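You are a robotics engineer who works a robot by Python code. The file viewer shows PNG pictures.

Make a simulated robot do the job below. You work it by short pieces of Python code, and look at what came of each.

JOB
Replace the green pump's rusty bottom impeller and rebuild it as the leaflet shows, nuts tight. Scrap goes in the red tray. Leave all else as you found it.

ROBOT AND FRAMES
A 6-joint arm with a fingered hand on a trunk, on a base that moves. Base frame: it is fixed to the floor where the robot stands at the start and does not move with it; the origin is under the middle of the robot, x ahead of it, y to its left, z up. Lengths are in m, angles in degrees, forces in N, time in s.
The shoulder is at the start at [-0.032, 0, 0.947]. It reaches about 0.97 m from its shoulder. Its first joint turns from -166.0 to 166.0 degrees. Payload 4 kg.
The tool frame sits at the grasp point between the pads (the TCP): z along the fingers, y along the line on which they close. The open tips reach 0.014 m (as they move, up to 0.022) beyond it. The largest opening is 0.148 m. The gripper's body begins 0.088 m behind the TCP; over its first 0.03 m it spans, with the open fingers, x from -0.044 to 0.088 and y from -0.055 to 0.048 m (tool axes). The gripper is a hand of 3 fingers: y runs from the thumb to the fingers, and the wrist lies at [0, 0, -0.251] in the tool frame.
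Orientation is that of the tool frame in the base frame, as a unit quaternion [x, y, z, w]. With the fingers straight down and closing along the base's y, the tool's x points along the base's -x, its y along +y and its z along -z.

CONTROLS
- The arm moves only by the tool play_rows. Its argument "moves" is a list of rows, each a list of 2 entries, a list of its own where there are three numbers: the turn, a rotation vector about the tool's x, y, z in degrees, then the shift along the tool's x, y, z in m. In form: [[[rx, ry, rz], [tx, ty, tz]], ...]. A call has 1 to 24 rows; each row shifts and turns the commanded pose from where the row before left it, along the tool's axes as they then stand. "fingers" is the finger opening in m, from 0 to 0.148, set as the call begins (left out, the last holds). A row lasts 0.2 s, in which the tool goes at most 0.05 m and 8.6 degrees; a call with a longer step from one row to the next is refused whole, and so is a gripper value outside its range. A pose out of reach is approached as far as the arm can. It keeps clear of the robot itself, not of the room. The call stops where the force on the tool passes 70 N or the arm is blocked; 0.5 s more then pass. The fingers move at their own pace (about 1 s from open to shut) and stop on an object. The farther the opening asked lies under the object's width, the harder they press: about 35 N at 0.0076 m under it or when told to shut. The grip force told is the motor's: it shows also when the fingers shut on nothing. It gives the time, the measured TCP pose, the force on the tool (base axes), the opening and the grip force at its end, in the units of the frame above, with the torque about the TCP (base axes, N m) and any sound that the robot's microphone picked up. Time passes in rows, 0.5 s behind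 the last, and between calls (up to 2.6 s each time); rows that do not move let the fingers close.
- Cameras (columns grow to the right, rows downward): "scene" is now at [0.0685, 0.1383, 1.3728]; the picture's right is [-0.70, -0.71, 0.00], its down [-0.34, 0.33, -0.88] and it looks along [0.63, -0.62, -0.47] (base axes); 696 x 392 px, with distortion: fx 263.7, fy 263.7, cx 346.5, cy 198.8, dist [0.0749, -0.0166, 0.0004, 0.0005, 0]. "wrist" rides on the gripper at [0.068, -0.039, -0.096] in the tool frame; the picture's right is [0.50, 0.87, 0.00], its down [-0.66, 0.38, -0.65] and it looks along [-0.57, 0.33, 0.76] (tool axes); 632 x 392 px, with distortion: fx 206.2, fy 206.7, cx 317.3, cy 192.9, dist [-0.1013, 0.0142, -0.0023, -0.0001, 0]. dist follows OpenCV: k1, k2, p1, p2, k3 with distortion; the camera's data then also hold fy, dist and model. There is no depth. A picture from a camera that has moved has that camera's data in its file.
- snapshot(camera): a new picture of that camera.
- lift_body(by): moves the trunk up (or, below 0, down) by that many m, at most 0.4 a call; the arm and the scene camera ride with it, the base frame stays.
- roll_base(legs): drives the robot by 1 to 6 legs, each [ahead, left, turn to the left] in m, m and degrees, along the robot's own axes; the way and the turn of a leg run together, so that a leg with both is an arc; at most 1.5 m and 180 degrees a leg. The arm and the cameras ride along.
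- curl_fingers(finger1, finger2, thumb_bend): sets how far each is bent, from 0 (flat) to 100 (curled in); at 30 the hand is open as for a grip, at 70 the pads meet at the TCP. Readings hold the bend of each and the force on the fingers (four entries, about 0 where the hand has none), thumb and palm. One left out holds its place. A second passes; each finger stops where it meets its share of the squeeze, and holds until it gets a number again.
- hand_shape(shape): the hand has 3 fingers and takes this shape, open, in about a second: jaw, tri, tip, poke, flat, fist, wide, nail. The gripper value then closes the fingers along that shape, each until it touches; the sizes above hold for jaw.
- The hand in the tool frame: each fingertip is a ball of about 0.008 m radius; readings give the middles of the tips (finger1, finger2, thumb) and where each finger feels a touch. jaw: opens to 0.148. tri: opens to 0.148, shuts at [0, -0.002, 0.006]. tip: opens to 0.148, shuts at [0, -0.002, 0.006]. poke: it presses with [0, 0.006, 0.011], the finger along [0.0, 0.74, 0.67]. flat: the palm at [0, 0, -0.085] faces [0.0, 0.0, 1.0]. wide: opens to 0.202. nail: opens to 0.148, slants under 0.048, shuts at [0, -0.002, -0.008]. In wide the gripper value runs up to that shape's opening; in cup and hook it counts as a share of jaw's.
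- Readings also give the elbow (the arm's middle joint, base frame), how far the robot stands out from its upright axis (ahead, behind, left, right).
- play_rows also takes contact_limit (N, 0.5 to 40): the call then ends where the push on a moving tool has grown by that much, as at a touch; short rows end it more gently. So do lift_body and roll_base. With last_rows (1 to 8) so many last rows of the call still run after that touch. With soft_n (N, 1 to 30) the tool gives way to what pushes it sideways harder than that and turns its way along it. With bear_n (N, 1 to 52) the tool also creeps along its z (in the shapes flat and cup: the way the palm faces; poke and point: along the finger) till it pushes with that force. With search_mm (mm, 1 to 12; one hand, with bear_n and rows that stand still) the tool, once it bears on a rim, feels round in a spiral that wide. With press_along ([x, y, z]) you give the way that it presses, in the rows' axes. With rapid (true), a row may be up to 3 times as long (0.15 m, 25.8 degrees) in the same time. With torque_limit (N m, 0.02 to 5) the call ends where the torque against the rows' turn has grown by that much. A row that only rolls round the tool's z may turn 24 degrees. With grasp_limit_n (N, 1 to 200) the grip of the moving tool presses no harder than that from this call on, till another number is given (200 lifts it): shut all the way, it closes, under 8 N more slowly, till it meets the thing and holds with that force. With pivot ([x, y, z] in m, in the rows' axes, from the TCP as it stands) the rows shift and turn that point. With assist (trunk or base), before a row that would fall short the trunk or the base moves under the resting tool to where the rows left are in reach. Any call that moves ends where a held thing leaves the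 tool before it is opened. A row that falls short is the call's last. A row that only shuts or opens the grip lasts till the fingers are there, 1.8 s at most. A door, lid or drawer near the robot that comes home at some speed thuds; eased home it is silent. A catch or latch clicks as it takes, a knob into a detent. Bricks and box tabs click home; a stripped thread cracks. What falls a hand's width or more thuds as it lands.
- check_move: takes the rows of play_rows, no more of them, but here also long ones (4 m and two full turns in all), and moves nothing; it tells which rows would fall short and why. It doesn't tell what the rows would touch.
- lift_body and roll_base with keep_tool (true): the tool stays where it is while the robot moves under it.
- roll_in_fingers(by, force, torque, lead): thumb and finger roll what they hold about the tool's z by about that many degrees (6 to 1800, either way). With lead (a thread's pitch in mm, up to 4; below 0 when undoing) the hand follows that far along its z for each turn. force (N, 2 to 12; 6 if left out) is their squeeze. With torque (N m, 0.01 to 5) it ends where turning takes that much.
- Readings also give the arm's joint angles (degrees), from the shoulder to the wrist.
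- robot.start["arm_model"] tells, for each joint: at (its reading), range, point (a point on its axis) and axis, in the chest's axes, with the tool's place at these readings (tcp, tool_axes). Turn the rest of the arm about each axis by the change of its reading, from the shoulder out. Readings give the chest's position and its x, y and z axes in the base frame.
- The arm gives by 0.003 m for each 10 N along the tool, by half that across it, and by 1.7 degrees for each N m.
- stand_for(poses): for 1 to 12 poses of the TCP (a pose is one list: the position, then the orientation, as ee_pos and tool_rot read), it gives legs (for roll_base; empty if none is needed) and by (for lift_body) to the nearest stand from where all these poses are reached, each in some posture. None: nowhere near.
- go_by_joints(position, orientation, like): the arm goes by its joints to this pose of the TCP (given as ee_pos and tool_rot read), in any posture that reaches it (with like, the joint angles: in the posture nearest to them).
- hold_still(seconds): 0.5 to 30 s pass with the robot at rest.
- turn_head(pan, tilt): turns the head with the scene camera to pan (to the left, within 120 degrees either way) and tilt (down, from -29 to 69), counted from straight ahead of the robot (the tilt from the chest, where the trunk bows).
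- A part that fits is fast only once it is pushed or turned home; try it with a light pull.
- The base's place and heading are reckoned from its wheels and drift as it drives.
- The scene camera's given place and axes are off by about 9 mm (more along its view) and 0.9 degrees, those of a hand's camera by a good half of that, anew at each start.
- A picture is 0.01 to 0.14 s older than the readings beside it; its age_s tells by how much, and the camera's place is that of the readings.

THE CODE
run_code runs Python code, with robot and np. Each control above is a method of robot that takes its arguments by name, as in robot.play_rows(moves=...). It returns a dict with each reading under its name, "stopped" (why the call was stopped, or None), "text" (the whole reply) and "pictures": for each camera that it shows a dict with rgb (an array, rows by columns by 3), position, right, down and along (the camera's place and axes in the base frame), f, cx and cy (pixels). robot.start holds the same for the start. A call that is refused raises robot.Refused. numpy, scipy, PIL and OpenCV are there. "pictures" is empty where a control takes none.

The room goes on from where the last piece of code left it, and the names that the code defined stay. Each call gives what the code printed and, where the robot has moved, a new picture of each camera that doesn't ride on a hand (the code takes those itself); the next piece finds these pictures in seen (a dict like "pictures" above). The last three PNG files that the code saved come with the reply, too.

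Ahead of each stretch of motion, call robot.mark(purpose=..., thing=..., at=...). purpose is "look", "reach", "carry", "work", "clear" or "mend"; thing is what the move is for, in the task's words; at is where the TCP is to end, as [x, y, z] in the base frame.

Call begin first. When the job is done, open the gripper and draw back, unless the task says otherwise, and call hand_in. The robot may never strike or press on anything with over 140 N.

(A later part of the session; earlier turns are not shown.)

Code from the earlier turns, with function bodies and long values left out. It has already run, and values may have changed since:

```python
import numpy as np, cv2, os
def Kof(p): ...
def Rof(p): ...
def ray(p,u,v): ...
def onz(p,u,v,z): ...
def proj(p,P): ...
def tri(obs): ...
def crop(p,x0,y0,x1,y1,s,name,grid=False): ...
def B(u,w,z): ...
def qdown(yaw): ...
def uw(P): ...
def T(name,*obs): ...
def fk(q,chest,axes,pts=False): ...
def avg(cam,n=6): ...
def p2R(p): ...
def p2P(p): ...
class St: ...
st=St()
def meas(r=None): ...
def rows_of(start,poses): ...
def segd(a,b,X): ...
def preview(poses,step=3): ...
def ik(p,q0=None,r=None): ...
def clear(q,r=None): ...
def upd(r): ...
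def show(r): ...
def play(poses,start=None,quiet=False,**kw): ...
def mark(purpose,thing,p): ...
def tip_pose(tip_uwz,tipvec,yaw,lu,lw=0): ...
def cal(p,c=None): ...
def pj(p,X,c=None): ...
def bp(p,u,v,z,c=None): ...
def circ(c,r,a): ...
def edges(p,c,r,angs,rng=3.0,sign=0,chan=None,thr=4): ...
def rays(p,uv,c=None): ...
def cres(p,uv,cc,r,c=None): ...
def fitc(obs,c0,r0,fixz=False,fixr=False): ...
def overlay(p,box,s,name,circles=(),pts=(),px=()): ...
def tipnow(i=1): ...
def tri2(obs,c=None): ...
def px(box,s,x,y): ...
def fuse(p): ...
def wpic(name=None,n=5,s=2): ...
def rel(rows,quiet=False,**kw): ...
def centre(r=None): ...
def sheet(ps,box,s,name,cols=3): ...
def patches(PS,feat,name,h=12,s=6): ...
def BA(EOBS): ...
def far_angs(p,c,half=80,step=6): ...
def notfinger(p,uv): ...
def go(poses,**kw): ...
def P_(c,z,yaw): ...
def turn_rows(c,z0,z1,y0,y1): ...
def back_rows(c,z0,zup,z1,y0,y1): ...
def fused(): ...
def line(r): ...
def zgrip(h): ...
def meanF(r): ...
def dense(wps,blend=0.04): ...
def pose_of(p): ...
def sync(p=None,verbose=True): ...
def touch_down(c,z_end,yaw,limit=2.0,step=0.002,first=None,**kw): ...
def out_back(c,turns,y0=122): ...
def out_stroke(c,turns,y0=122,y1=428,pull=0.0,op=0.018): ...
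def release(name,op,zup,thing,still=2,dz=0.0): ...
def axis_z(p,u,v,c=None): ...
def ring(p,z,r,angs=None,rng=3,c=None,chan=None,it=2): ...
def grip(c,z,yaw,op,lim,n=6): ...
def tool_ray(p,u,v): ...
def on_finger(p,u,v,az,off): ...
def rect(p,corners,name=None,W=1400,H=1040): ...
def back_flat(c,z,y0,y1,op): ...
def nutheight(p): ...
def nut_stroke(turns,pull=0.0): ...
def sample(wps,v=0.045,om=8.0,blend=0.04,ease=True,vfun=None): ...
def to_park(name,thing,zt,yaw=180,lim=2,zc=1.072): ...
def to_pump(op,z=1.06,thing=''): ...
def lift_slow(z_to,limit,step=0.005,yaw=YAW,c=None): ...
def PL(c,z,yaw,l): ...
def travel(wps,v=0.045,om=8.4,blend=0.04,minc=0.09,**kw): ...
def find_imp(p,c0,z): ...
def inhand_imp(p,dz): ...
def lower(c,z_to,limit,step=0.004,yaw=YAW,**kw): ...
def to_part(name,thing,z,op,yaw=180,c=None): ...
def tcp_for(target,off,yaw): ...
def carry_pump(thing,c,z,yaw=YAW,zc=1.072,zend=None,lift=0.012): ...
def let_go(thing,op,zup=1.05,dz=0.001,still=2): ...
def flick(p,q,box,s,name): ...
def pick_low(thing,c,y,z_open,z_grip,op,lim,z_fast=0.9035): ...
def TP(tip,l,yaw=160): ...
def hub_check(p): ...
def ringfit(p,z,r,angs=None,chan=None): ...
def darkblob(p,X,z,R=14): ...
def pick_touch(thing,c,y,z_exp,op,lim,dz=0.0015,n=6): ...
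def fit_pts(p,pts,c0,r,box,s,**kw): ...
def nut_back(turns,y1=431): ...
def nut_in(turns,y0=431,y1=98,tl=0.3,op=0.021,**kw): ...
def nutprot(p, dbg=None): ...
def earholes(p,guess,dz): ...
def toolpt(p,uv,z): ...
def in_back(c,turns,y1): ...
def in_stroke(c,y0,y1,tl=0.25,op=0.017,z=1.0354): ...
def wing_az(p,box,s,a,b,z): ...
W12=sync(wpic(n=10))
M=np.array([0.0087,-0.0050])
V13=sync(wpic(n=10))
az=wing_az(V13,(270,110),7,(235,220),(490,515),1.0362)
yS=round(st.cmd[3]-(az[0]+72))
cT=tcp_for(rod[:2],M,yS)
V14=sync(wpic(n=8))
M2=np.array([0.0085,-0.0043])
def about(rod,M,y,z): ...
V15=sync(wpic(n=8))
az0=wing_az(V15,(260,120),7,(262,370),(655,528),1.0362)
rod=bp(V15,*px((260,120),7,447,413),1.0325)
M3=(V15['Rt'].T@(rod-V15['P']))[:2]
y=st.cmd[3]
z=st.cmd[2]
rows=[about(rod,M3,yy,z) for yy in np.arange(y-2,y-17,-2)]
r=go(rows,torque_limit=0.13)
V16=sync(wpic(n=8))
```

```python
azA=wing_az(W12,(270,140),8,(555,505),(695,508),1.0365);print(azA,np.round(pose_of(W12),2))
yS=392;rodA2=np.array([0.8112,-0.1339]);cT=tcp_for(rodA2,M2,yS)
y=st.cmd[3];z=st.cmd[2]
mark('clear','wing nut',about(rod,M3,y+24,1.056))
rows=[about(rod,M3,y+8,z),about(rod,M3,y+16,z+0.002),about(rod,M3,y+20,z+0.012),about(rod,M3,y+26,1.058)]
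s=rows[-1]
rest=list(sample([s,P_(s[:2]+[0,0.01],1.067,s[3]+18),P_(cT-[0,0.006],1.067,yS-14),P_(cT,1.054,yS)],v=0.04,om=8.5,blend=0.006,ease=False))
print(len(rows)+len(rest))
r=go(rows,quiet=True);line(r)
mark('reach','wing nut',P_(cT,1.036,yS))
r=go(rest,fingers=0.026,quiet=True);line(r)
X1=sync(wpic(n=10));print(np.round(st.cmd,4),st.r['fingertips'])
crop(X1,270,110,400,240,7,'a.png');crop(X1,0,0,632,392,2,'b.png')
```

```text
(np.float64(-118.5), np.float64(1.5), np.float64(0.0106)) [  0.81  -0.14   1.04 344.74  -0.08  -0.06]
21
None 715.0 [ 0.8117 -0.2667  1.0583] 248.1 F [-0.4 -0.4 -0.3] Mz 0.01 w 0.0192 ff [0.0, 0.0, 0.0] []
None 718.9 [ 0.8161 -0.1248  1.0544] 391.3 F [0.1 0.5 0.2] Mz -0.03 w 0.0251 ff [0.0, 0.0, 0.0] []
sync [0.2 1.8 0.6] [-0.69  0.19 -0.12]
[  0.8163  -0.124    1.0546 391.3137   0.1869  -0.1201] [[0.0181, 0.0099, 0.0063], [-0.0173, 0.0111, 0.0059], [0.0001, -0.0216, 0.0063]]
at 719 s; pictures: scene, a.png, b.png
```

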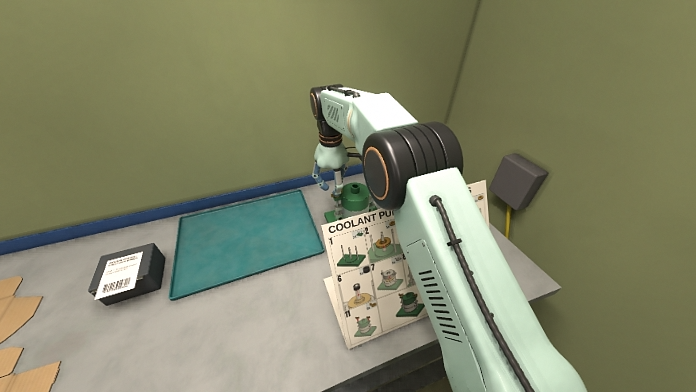

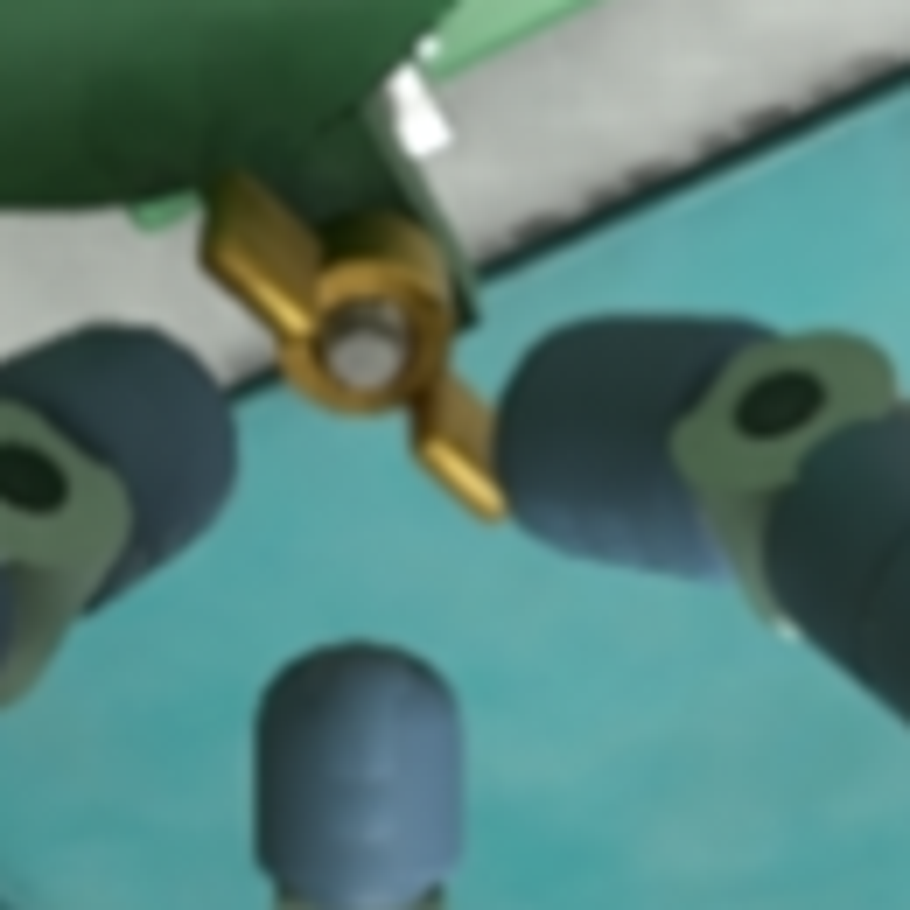

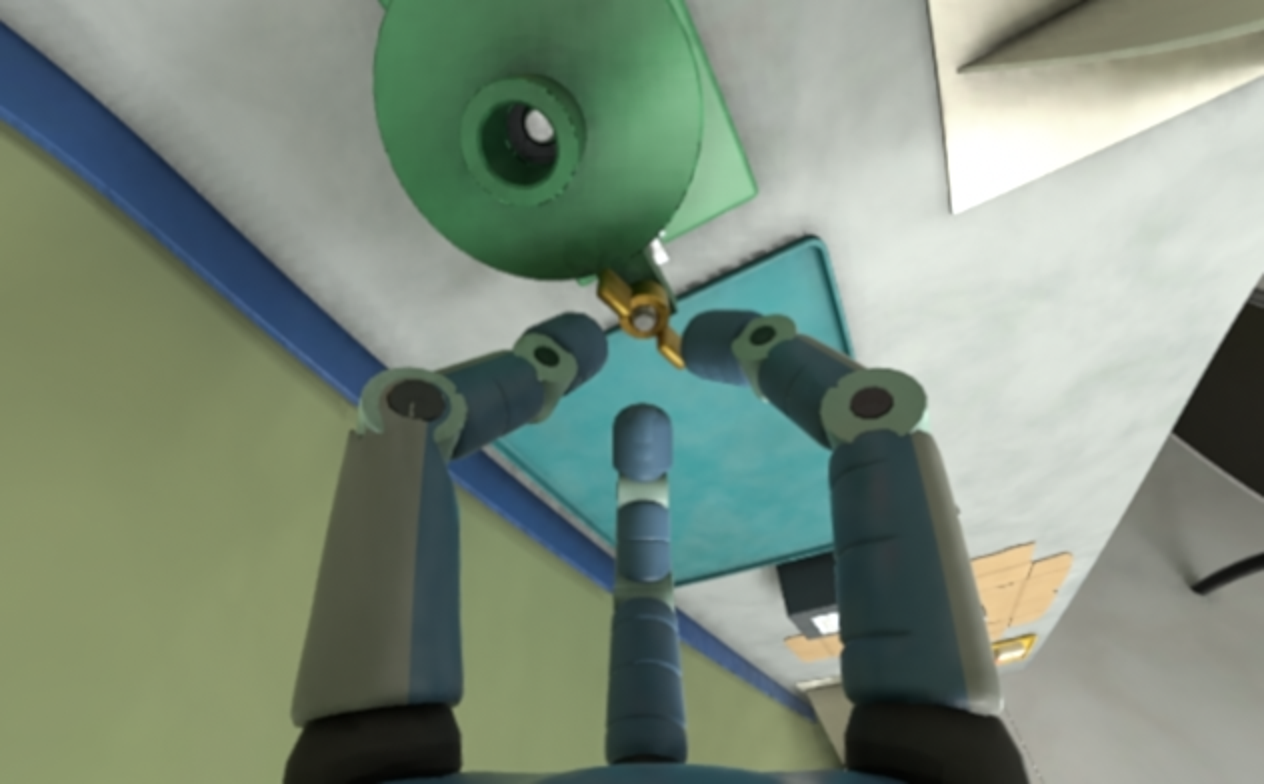

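```python
az=wing_az(X1,(270,110),7,(215,250),(497,510),1.0365);rod=bp(X1,*px((270,110),7,363,360),1.0325);print(az,np.round(rod,4))
yS=round(st.cmd[3]-(az[0]+72));M4=np.array([0.0093,-0.0050]);print(yS)
mark('work','wing nut',about(rod,M4,290,1.036))
r=go([about(rod,M4,yS,z) for z in (1.051,1.046,1.040,1.037)],quiet=True);line(r)
X2=sync(wpic(n=8))
# refine the rod's place from the bright tip in this picture
g=X2['rgb'].astype(float);u0,v0=pj(X2,rod)[0];yy,xx=np.mgrid[:392,:632]
sat=g.max(2)-g.min(2);w=((xx-u0)**2+(yy-v0)**2<81)*(sat<35)*np.clip(g.mean(2)-100,0,40)
u1,v1=(xx*w).sum()/w.sum(),(yy*w).sum()/w.sum();rod2=bp(X2,u1,v1,1.0325);print(np.round(rod2,4),np.round(X2['Rt'].T@(rod2-X2['P']),4))
if np.linalg.norm(rod2-rod)<0.002: rod=rod2
rows=[about(rod,M4,yS,1.036)]+[about(rod,M4,y_,1.036) for y_ in np.arange(yS-6,yS-109,-6)]
r=go(rows,fingers=0.0215,torque_limit=0.26);print(r['fingertips'])
X3=sync(wpic(n=8))
sheet([X2,X3],(260,120,400,240),5.6,'a.png',cols=2)
```

```text
(np.float64(-73.3), np.float64(-13.3), np.float64(0.0373)) [ 0.8116 -0.1329  1.0325]
393
None 720.0 [ 0.8164 -0.1258  1.0368] 393.0 F [0.8 0.2 0. ] Mz -0.01 w 0.0251 ff [0.0, 0.1, 0.0] []
sync [ 0.4 -1.9 -0. ] [-0.06 -0.28  0.08]
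[ 0.8115 -0.1338  1.0325] [ 0.0093 -0.0039  0.0045]
stop: None t 724.3 pose [ 0.8184 -0.1422  1.0357] [285.6   0.1   0.2] F [-0.8  0.8 -0.7] M [0.06 0.07 0.31] w 0.0209 gf 0.0 bend [63.0, 64.0, 64.0] ff [9.9, 0.0, 0.0, 0.1, 8.6, 0.0] q [0.5, 48.3, 0.0, 50.9, 0.2, 74.9, -16.8]
    touch: [[0.0125, 0.0102, 0.0069], -, [0.0047, -0.0233, -0.0007]] | joints allow a turn about the tool's z of: [180.0, -150.0]
[[0.0186, 0.0092, 0.0066], [-0.0159, 0.0091, 0.0058], [0.0009, -0.0193, 0.006]]
sync [ 0.8 -0.9 -0.4] [0.6  0.09 0.13]
at 724 s; pictures: scene, a.png
```

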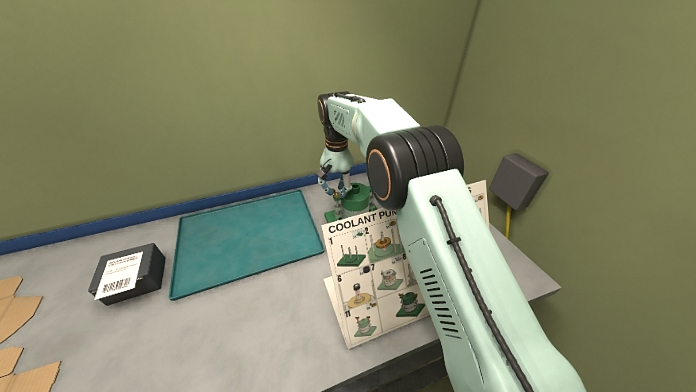

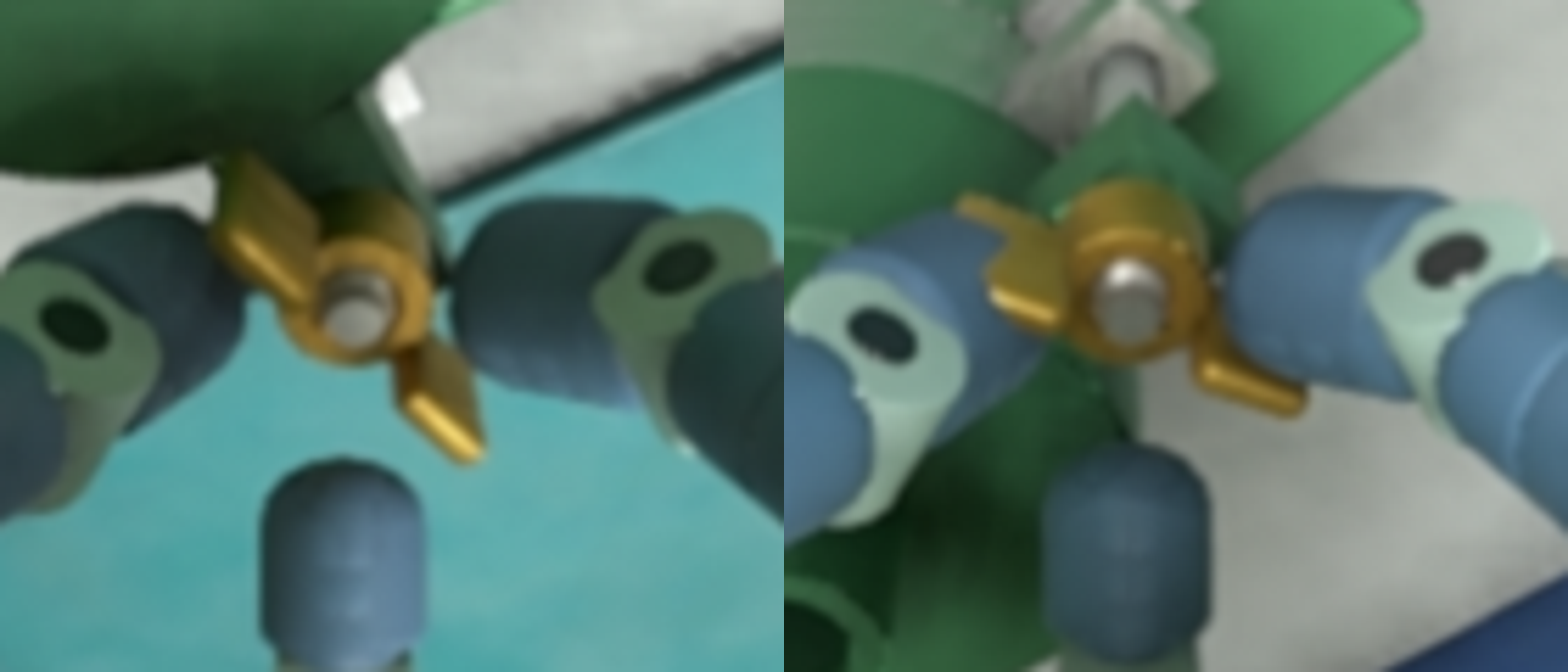

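```python
rod=bp(X3,*px((260,120),5.6,1131-784,318),1.0325);M3=(X3['Rt'].T@(rod-X3['P']))[:2];print(M3)
y=st.cmd[3];z=st.cmd[2]
rows=[about(rod,M3,yy,z) for yy in np.arange(y-3,y-19,-3)]
r=go(rows,torque_limit=0.12);print(r['fingertips'])
X4=sync(wpic(n=8))
sheet([X3,X4],(260,120,400,240),5.6,'a.png',cols=2)
```

```text
[ 0.0101 -0.0062]
stop: None t 726.0 pose [ 0.8164 -0.1432  1.0355] [267.9  -0.2   0.1] F [-2.4  1.  -4. ] M [0.09 0.   0.38] w 0.0209 gf 0.0 bend [63.0, 64.0, 64.0] ff [13.1, 0.0, 0.0, 0.0, 11.1, 0.0] q [0.6, 47.7, 0.0, 51.9, 0.2, 74.5, 0.8]
    touch: [[0.0135, 0.0094, 0.006], -, [0.0054, -0.0239, 0.0002]] | joints allow a turn about the tool's z of: [170.0, -170.0]
[[0.0179, 0.01, 0.0058], [-0.0159, 0.0091, 0.0058], [0.0005, -0.0181, 0.0058]]
sync [0.2 1.3 0.5] [ 0.29 -0.06  0.09]
at 726 s; pictures: scene, a.png
```

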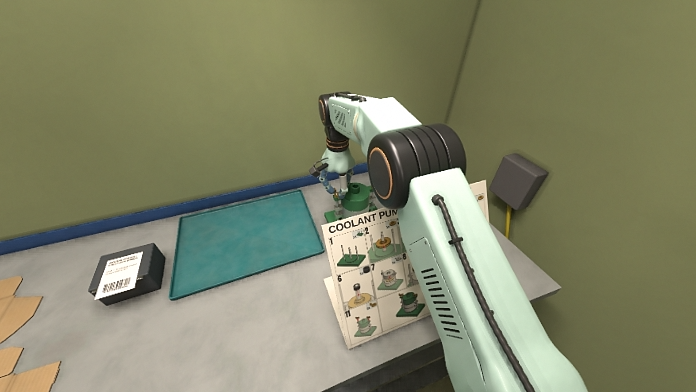

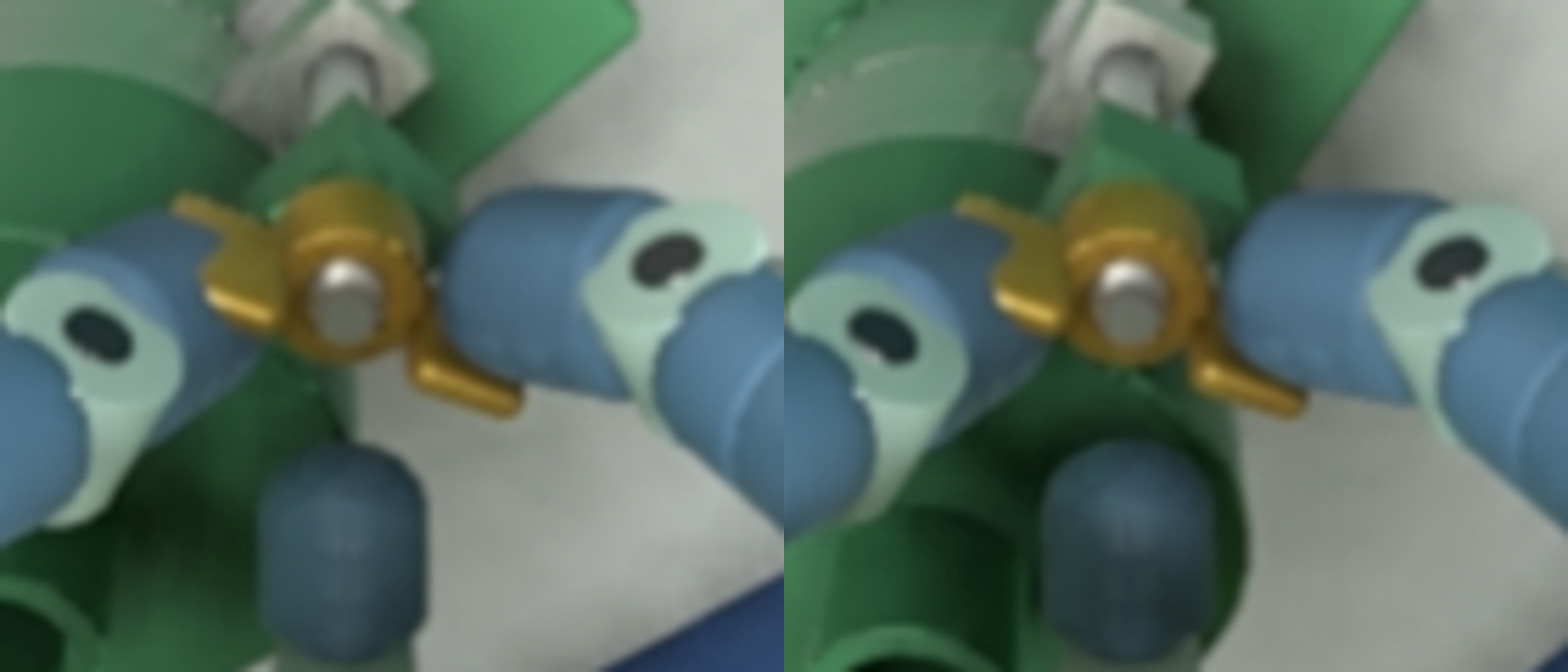

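```python
y=st.cmd[3];z=st.cmd[2]
end=P_((0.80,-0.15),1.10,y+58)
mark('clear','wing nut',end)
rows=[about(rod,M3,y+8,z),about(rod,M3,y+16,z+0.002),about(rod,M3,y+21,z+0.012),about(rod,M3,y+27,1.060)]
s=rows[-1]
rows+=list(sample([s,end],v=0.02,om=8,ease=True))
r=go(rows,quiet=True);line(r)
F1=sync(wpic(n=12))
crop(F1,0,0,632,392,2.4,'a.png');crop(F1,170,50,390,210,7,'b.png')
```

```text
None 728.4 [ 0.7998 -0.149   1.0998] 325.1 F [-0.1  0.9  0. ] Mz 0.01 w 0.0208 ff [0.0, 0.0, 0.1] []
sync [0.4 1.5 0.1] [-0.82  0.14 -0.21]
at 728 s; pictures: scene, a.png, b.png
```

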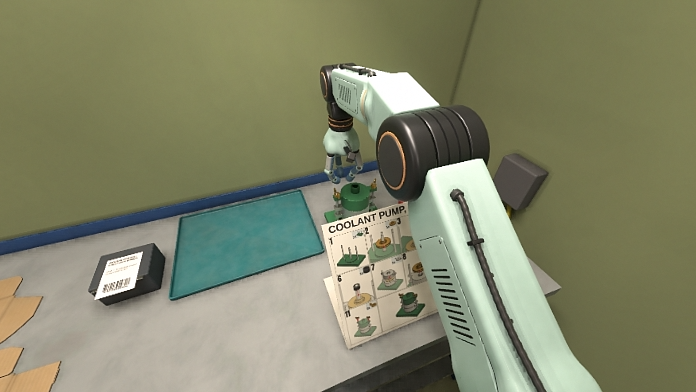

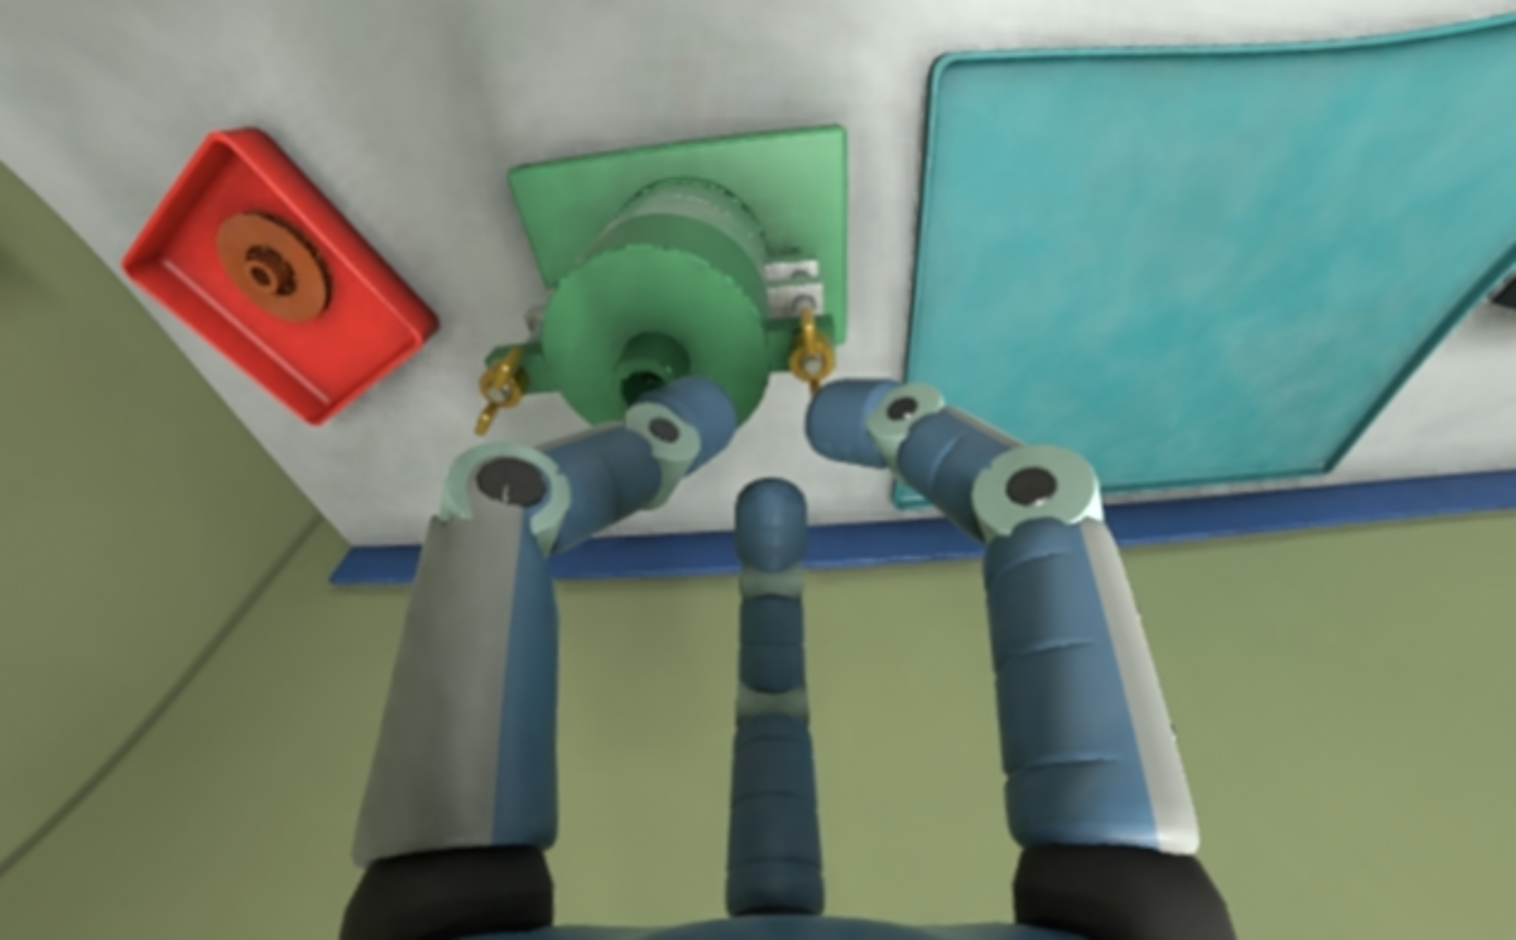

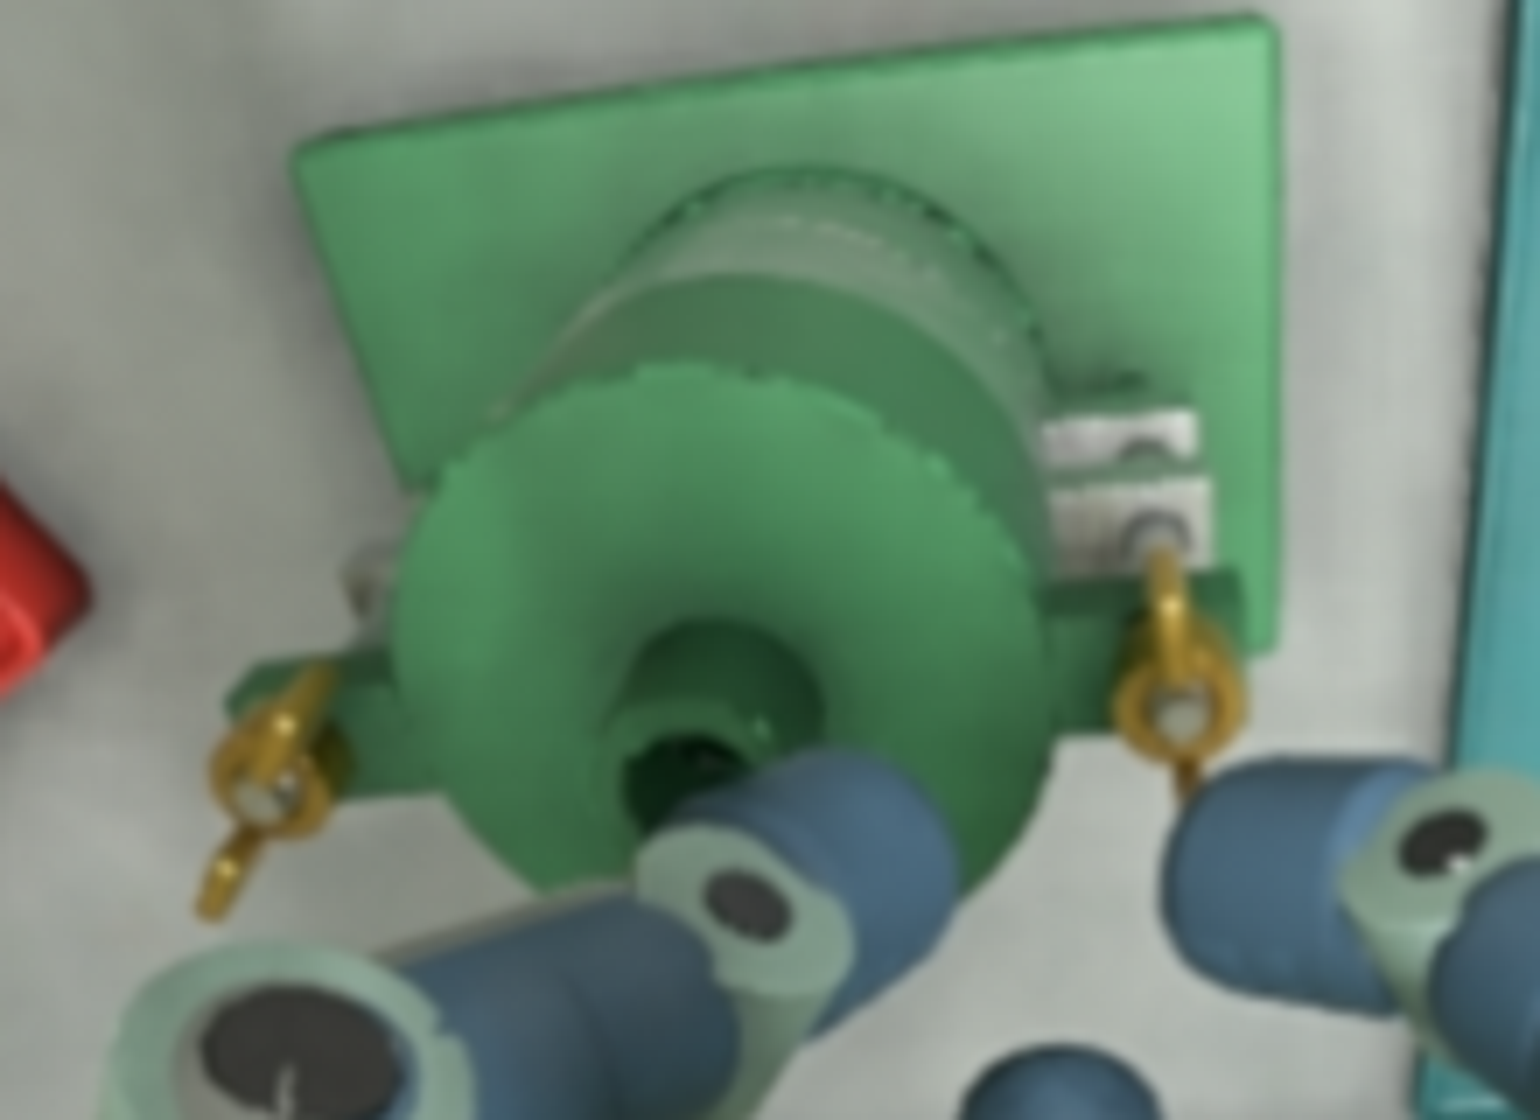

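```python
import inspect
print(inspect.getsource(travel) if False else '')
pe=P_((0.68,0.14),1.10,325)
mark('clear','pump',pe)
r=travel([P_((0.76,0.02),1.11,325),pe],fingers=0.10,quiet=True)
try:
    line(r)
except Exception as e:
    print(e, type(r))
```

```text
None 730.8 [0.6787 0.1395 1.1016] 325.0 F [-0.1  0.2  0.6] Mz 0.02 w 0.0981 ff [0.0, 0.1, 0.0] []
at 731 s; pictures: scene
```

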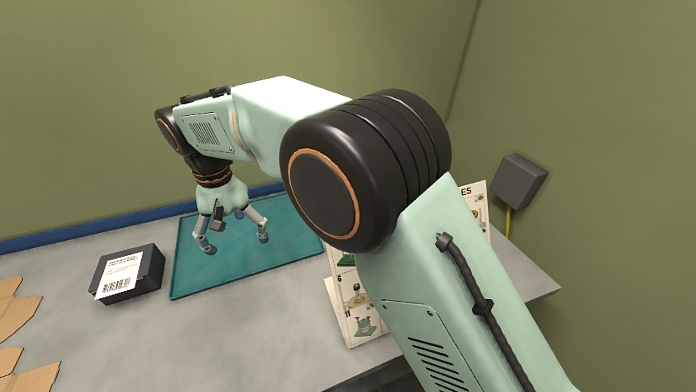

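```python
from PIL import Image
s=robot.snapshot(camera='wrist')
p=s['pictures']['wrist']
Image.fromarray(np.asarray(p['rgb']).astype('uint8')).resize((1264,784),Image.LANCZOS).save('final_wrist.png')
try:
    Image.fromarray(np.asarray(F1['rgb']).astype('uint8')).resize((1264,784),Image.LANCZOS).save('final_F1.png')
except Exception as e:
    print(e)
```

```text
at 731 s; pictures: final_wrist.png, final_F1.png
```

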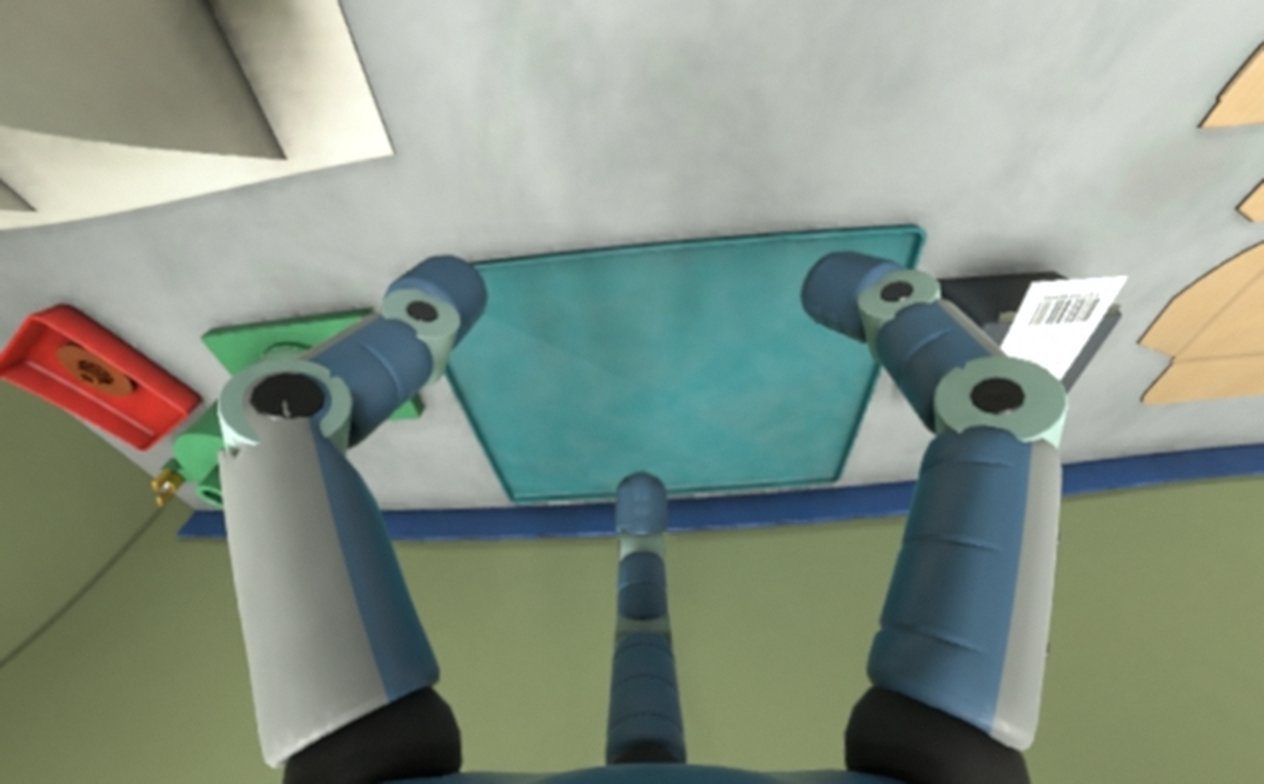

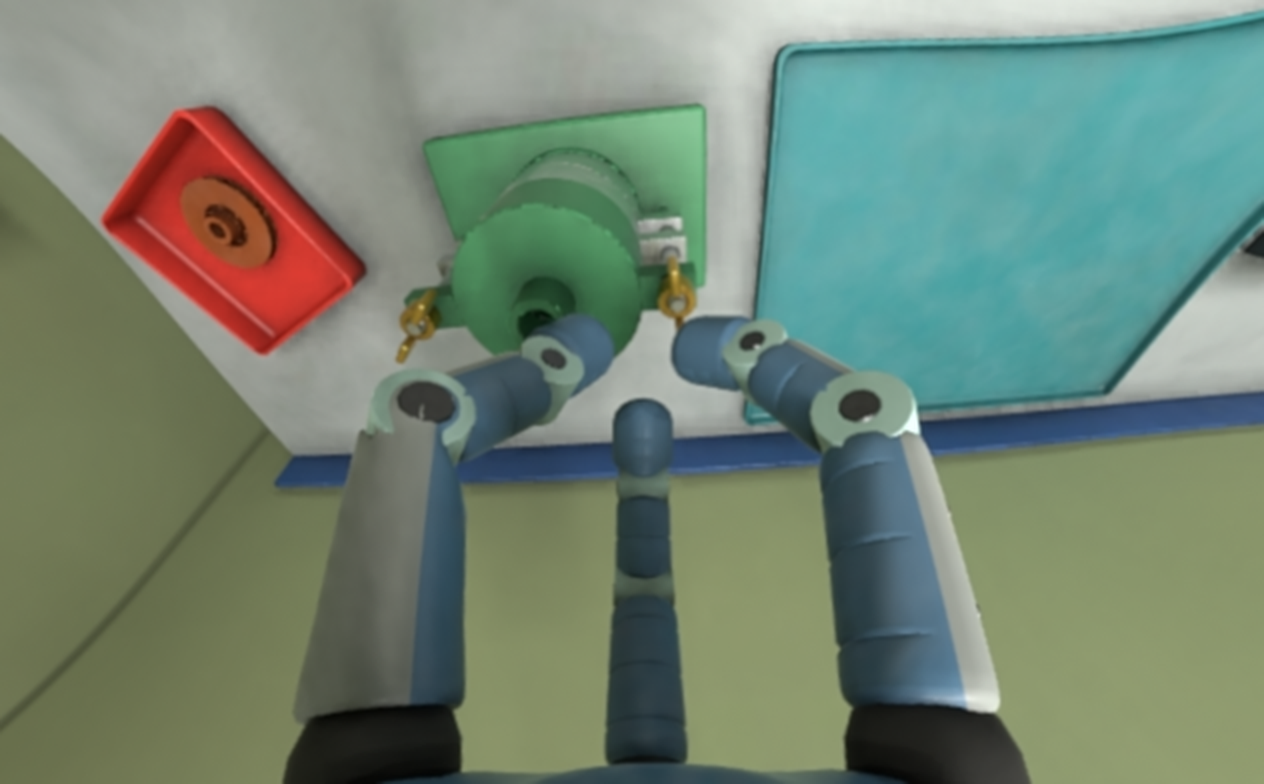

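Request:
hand_in()

```text
Handed in.
```

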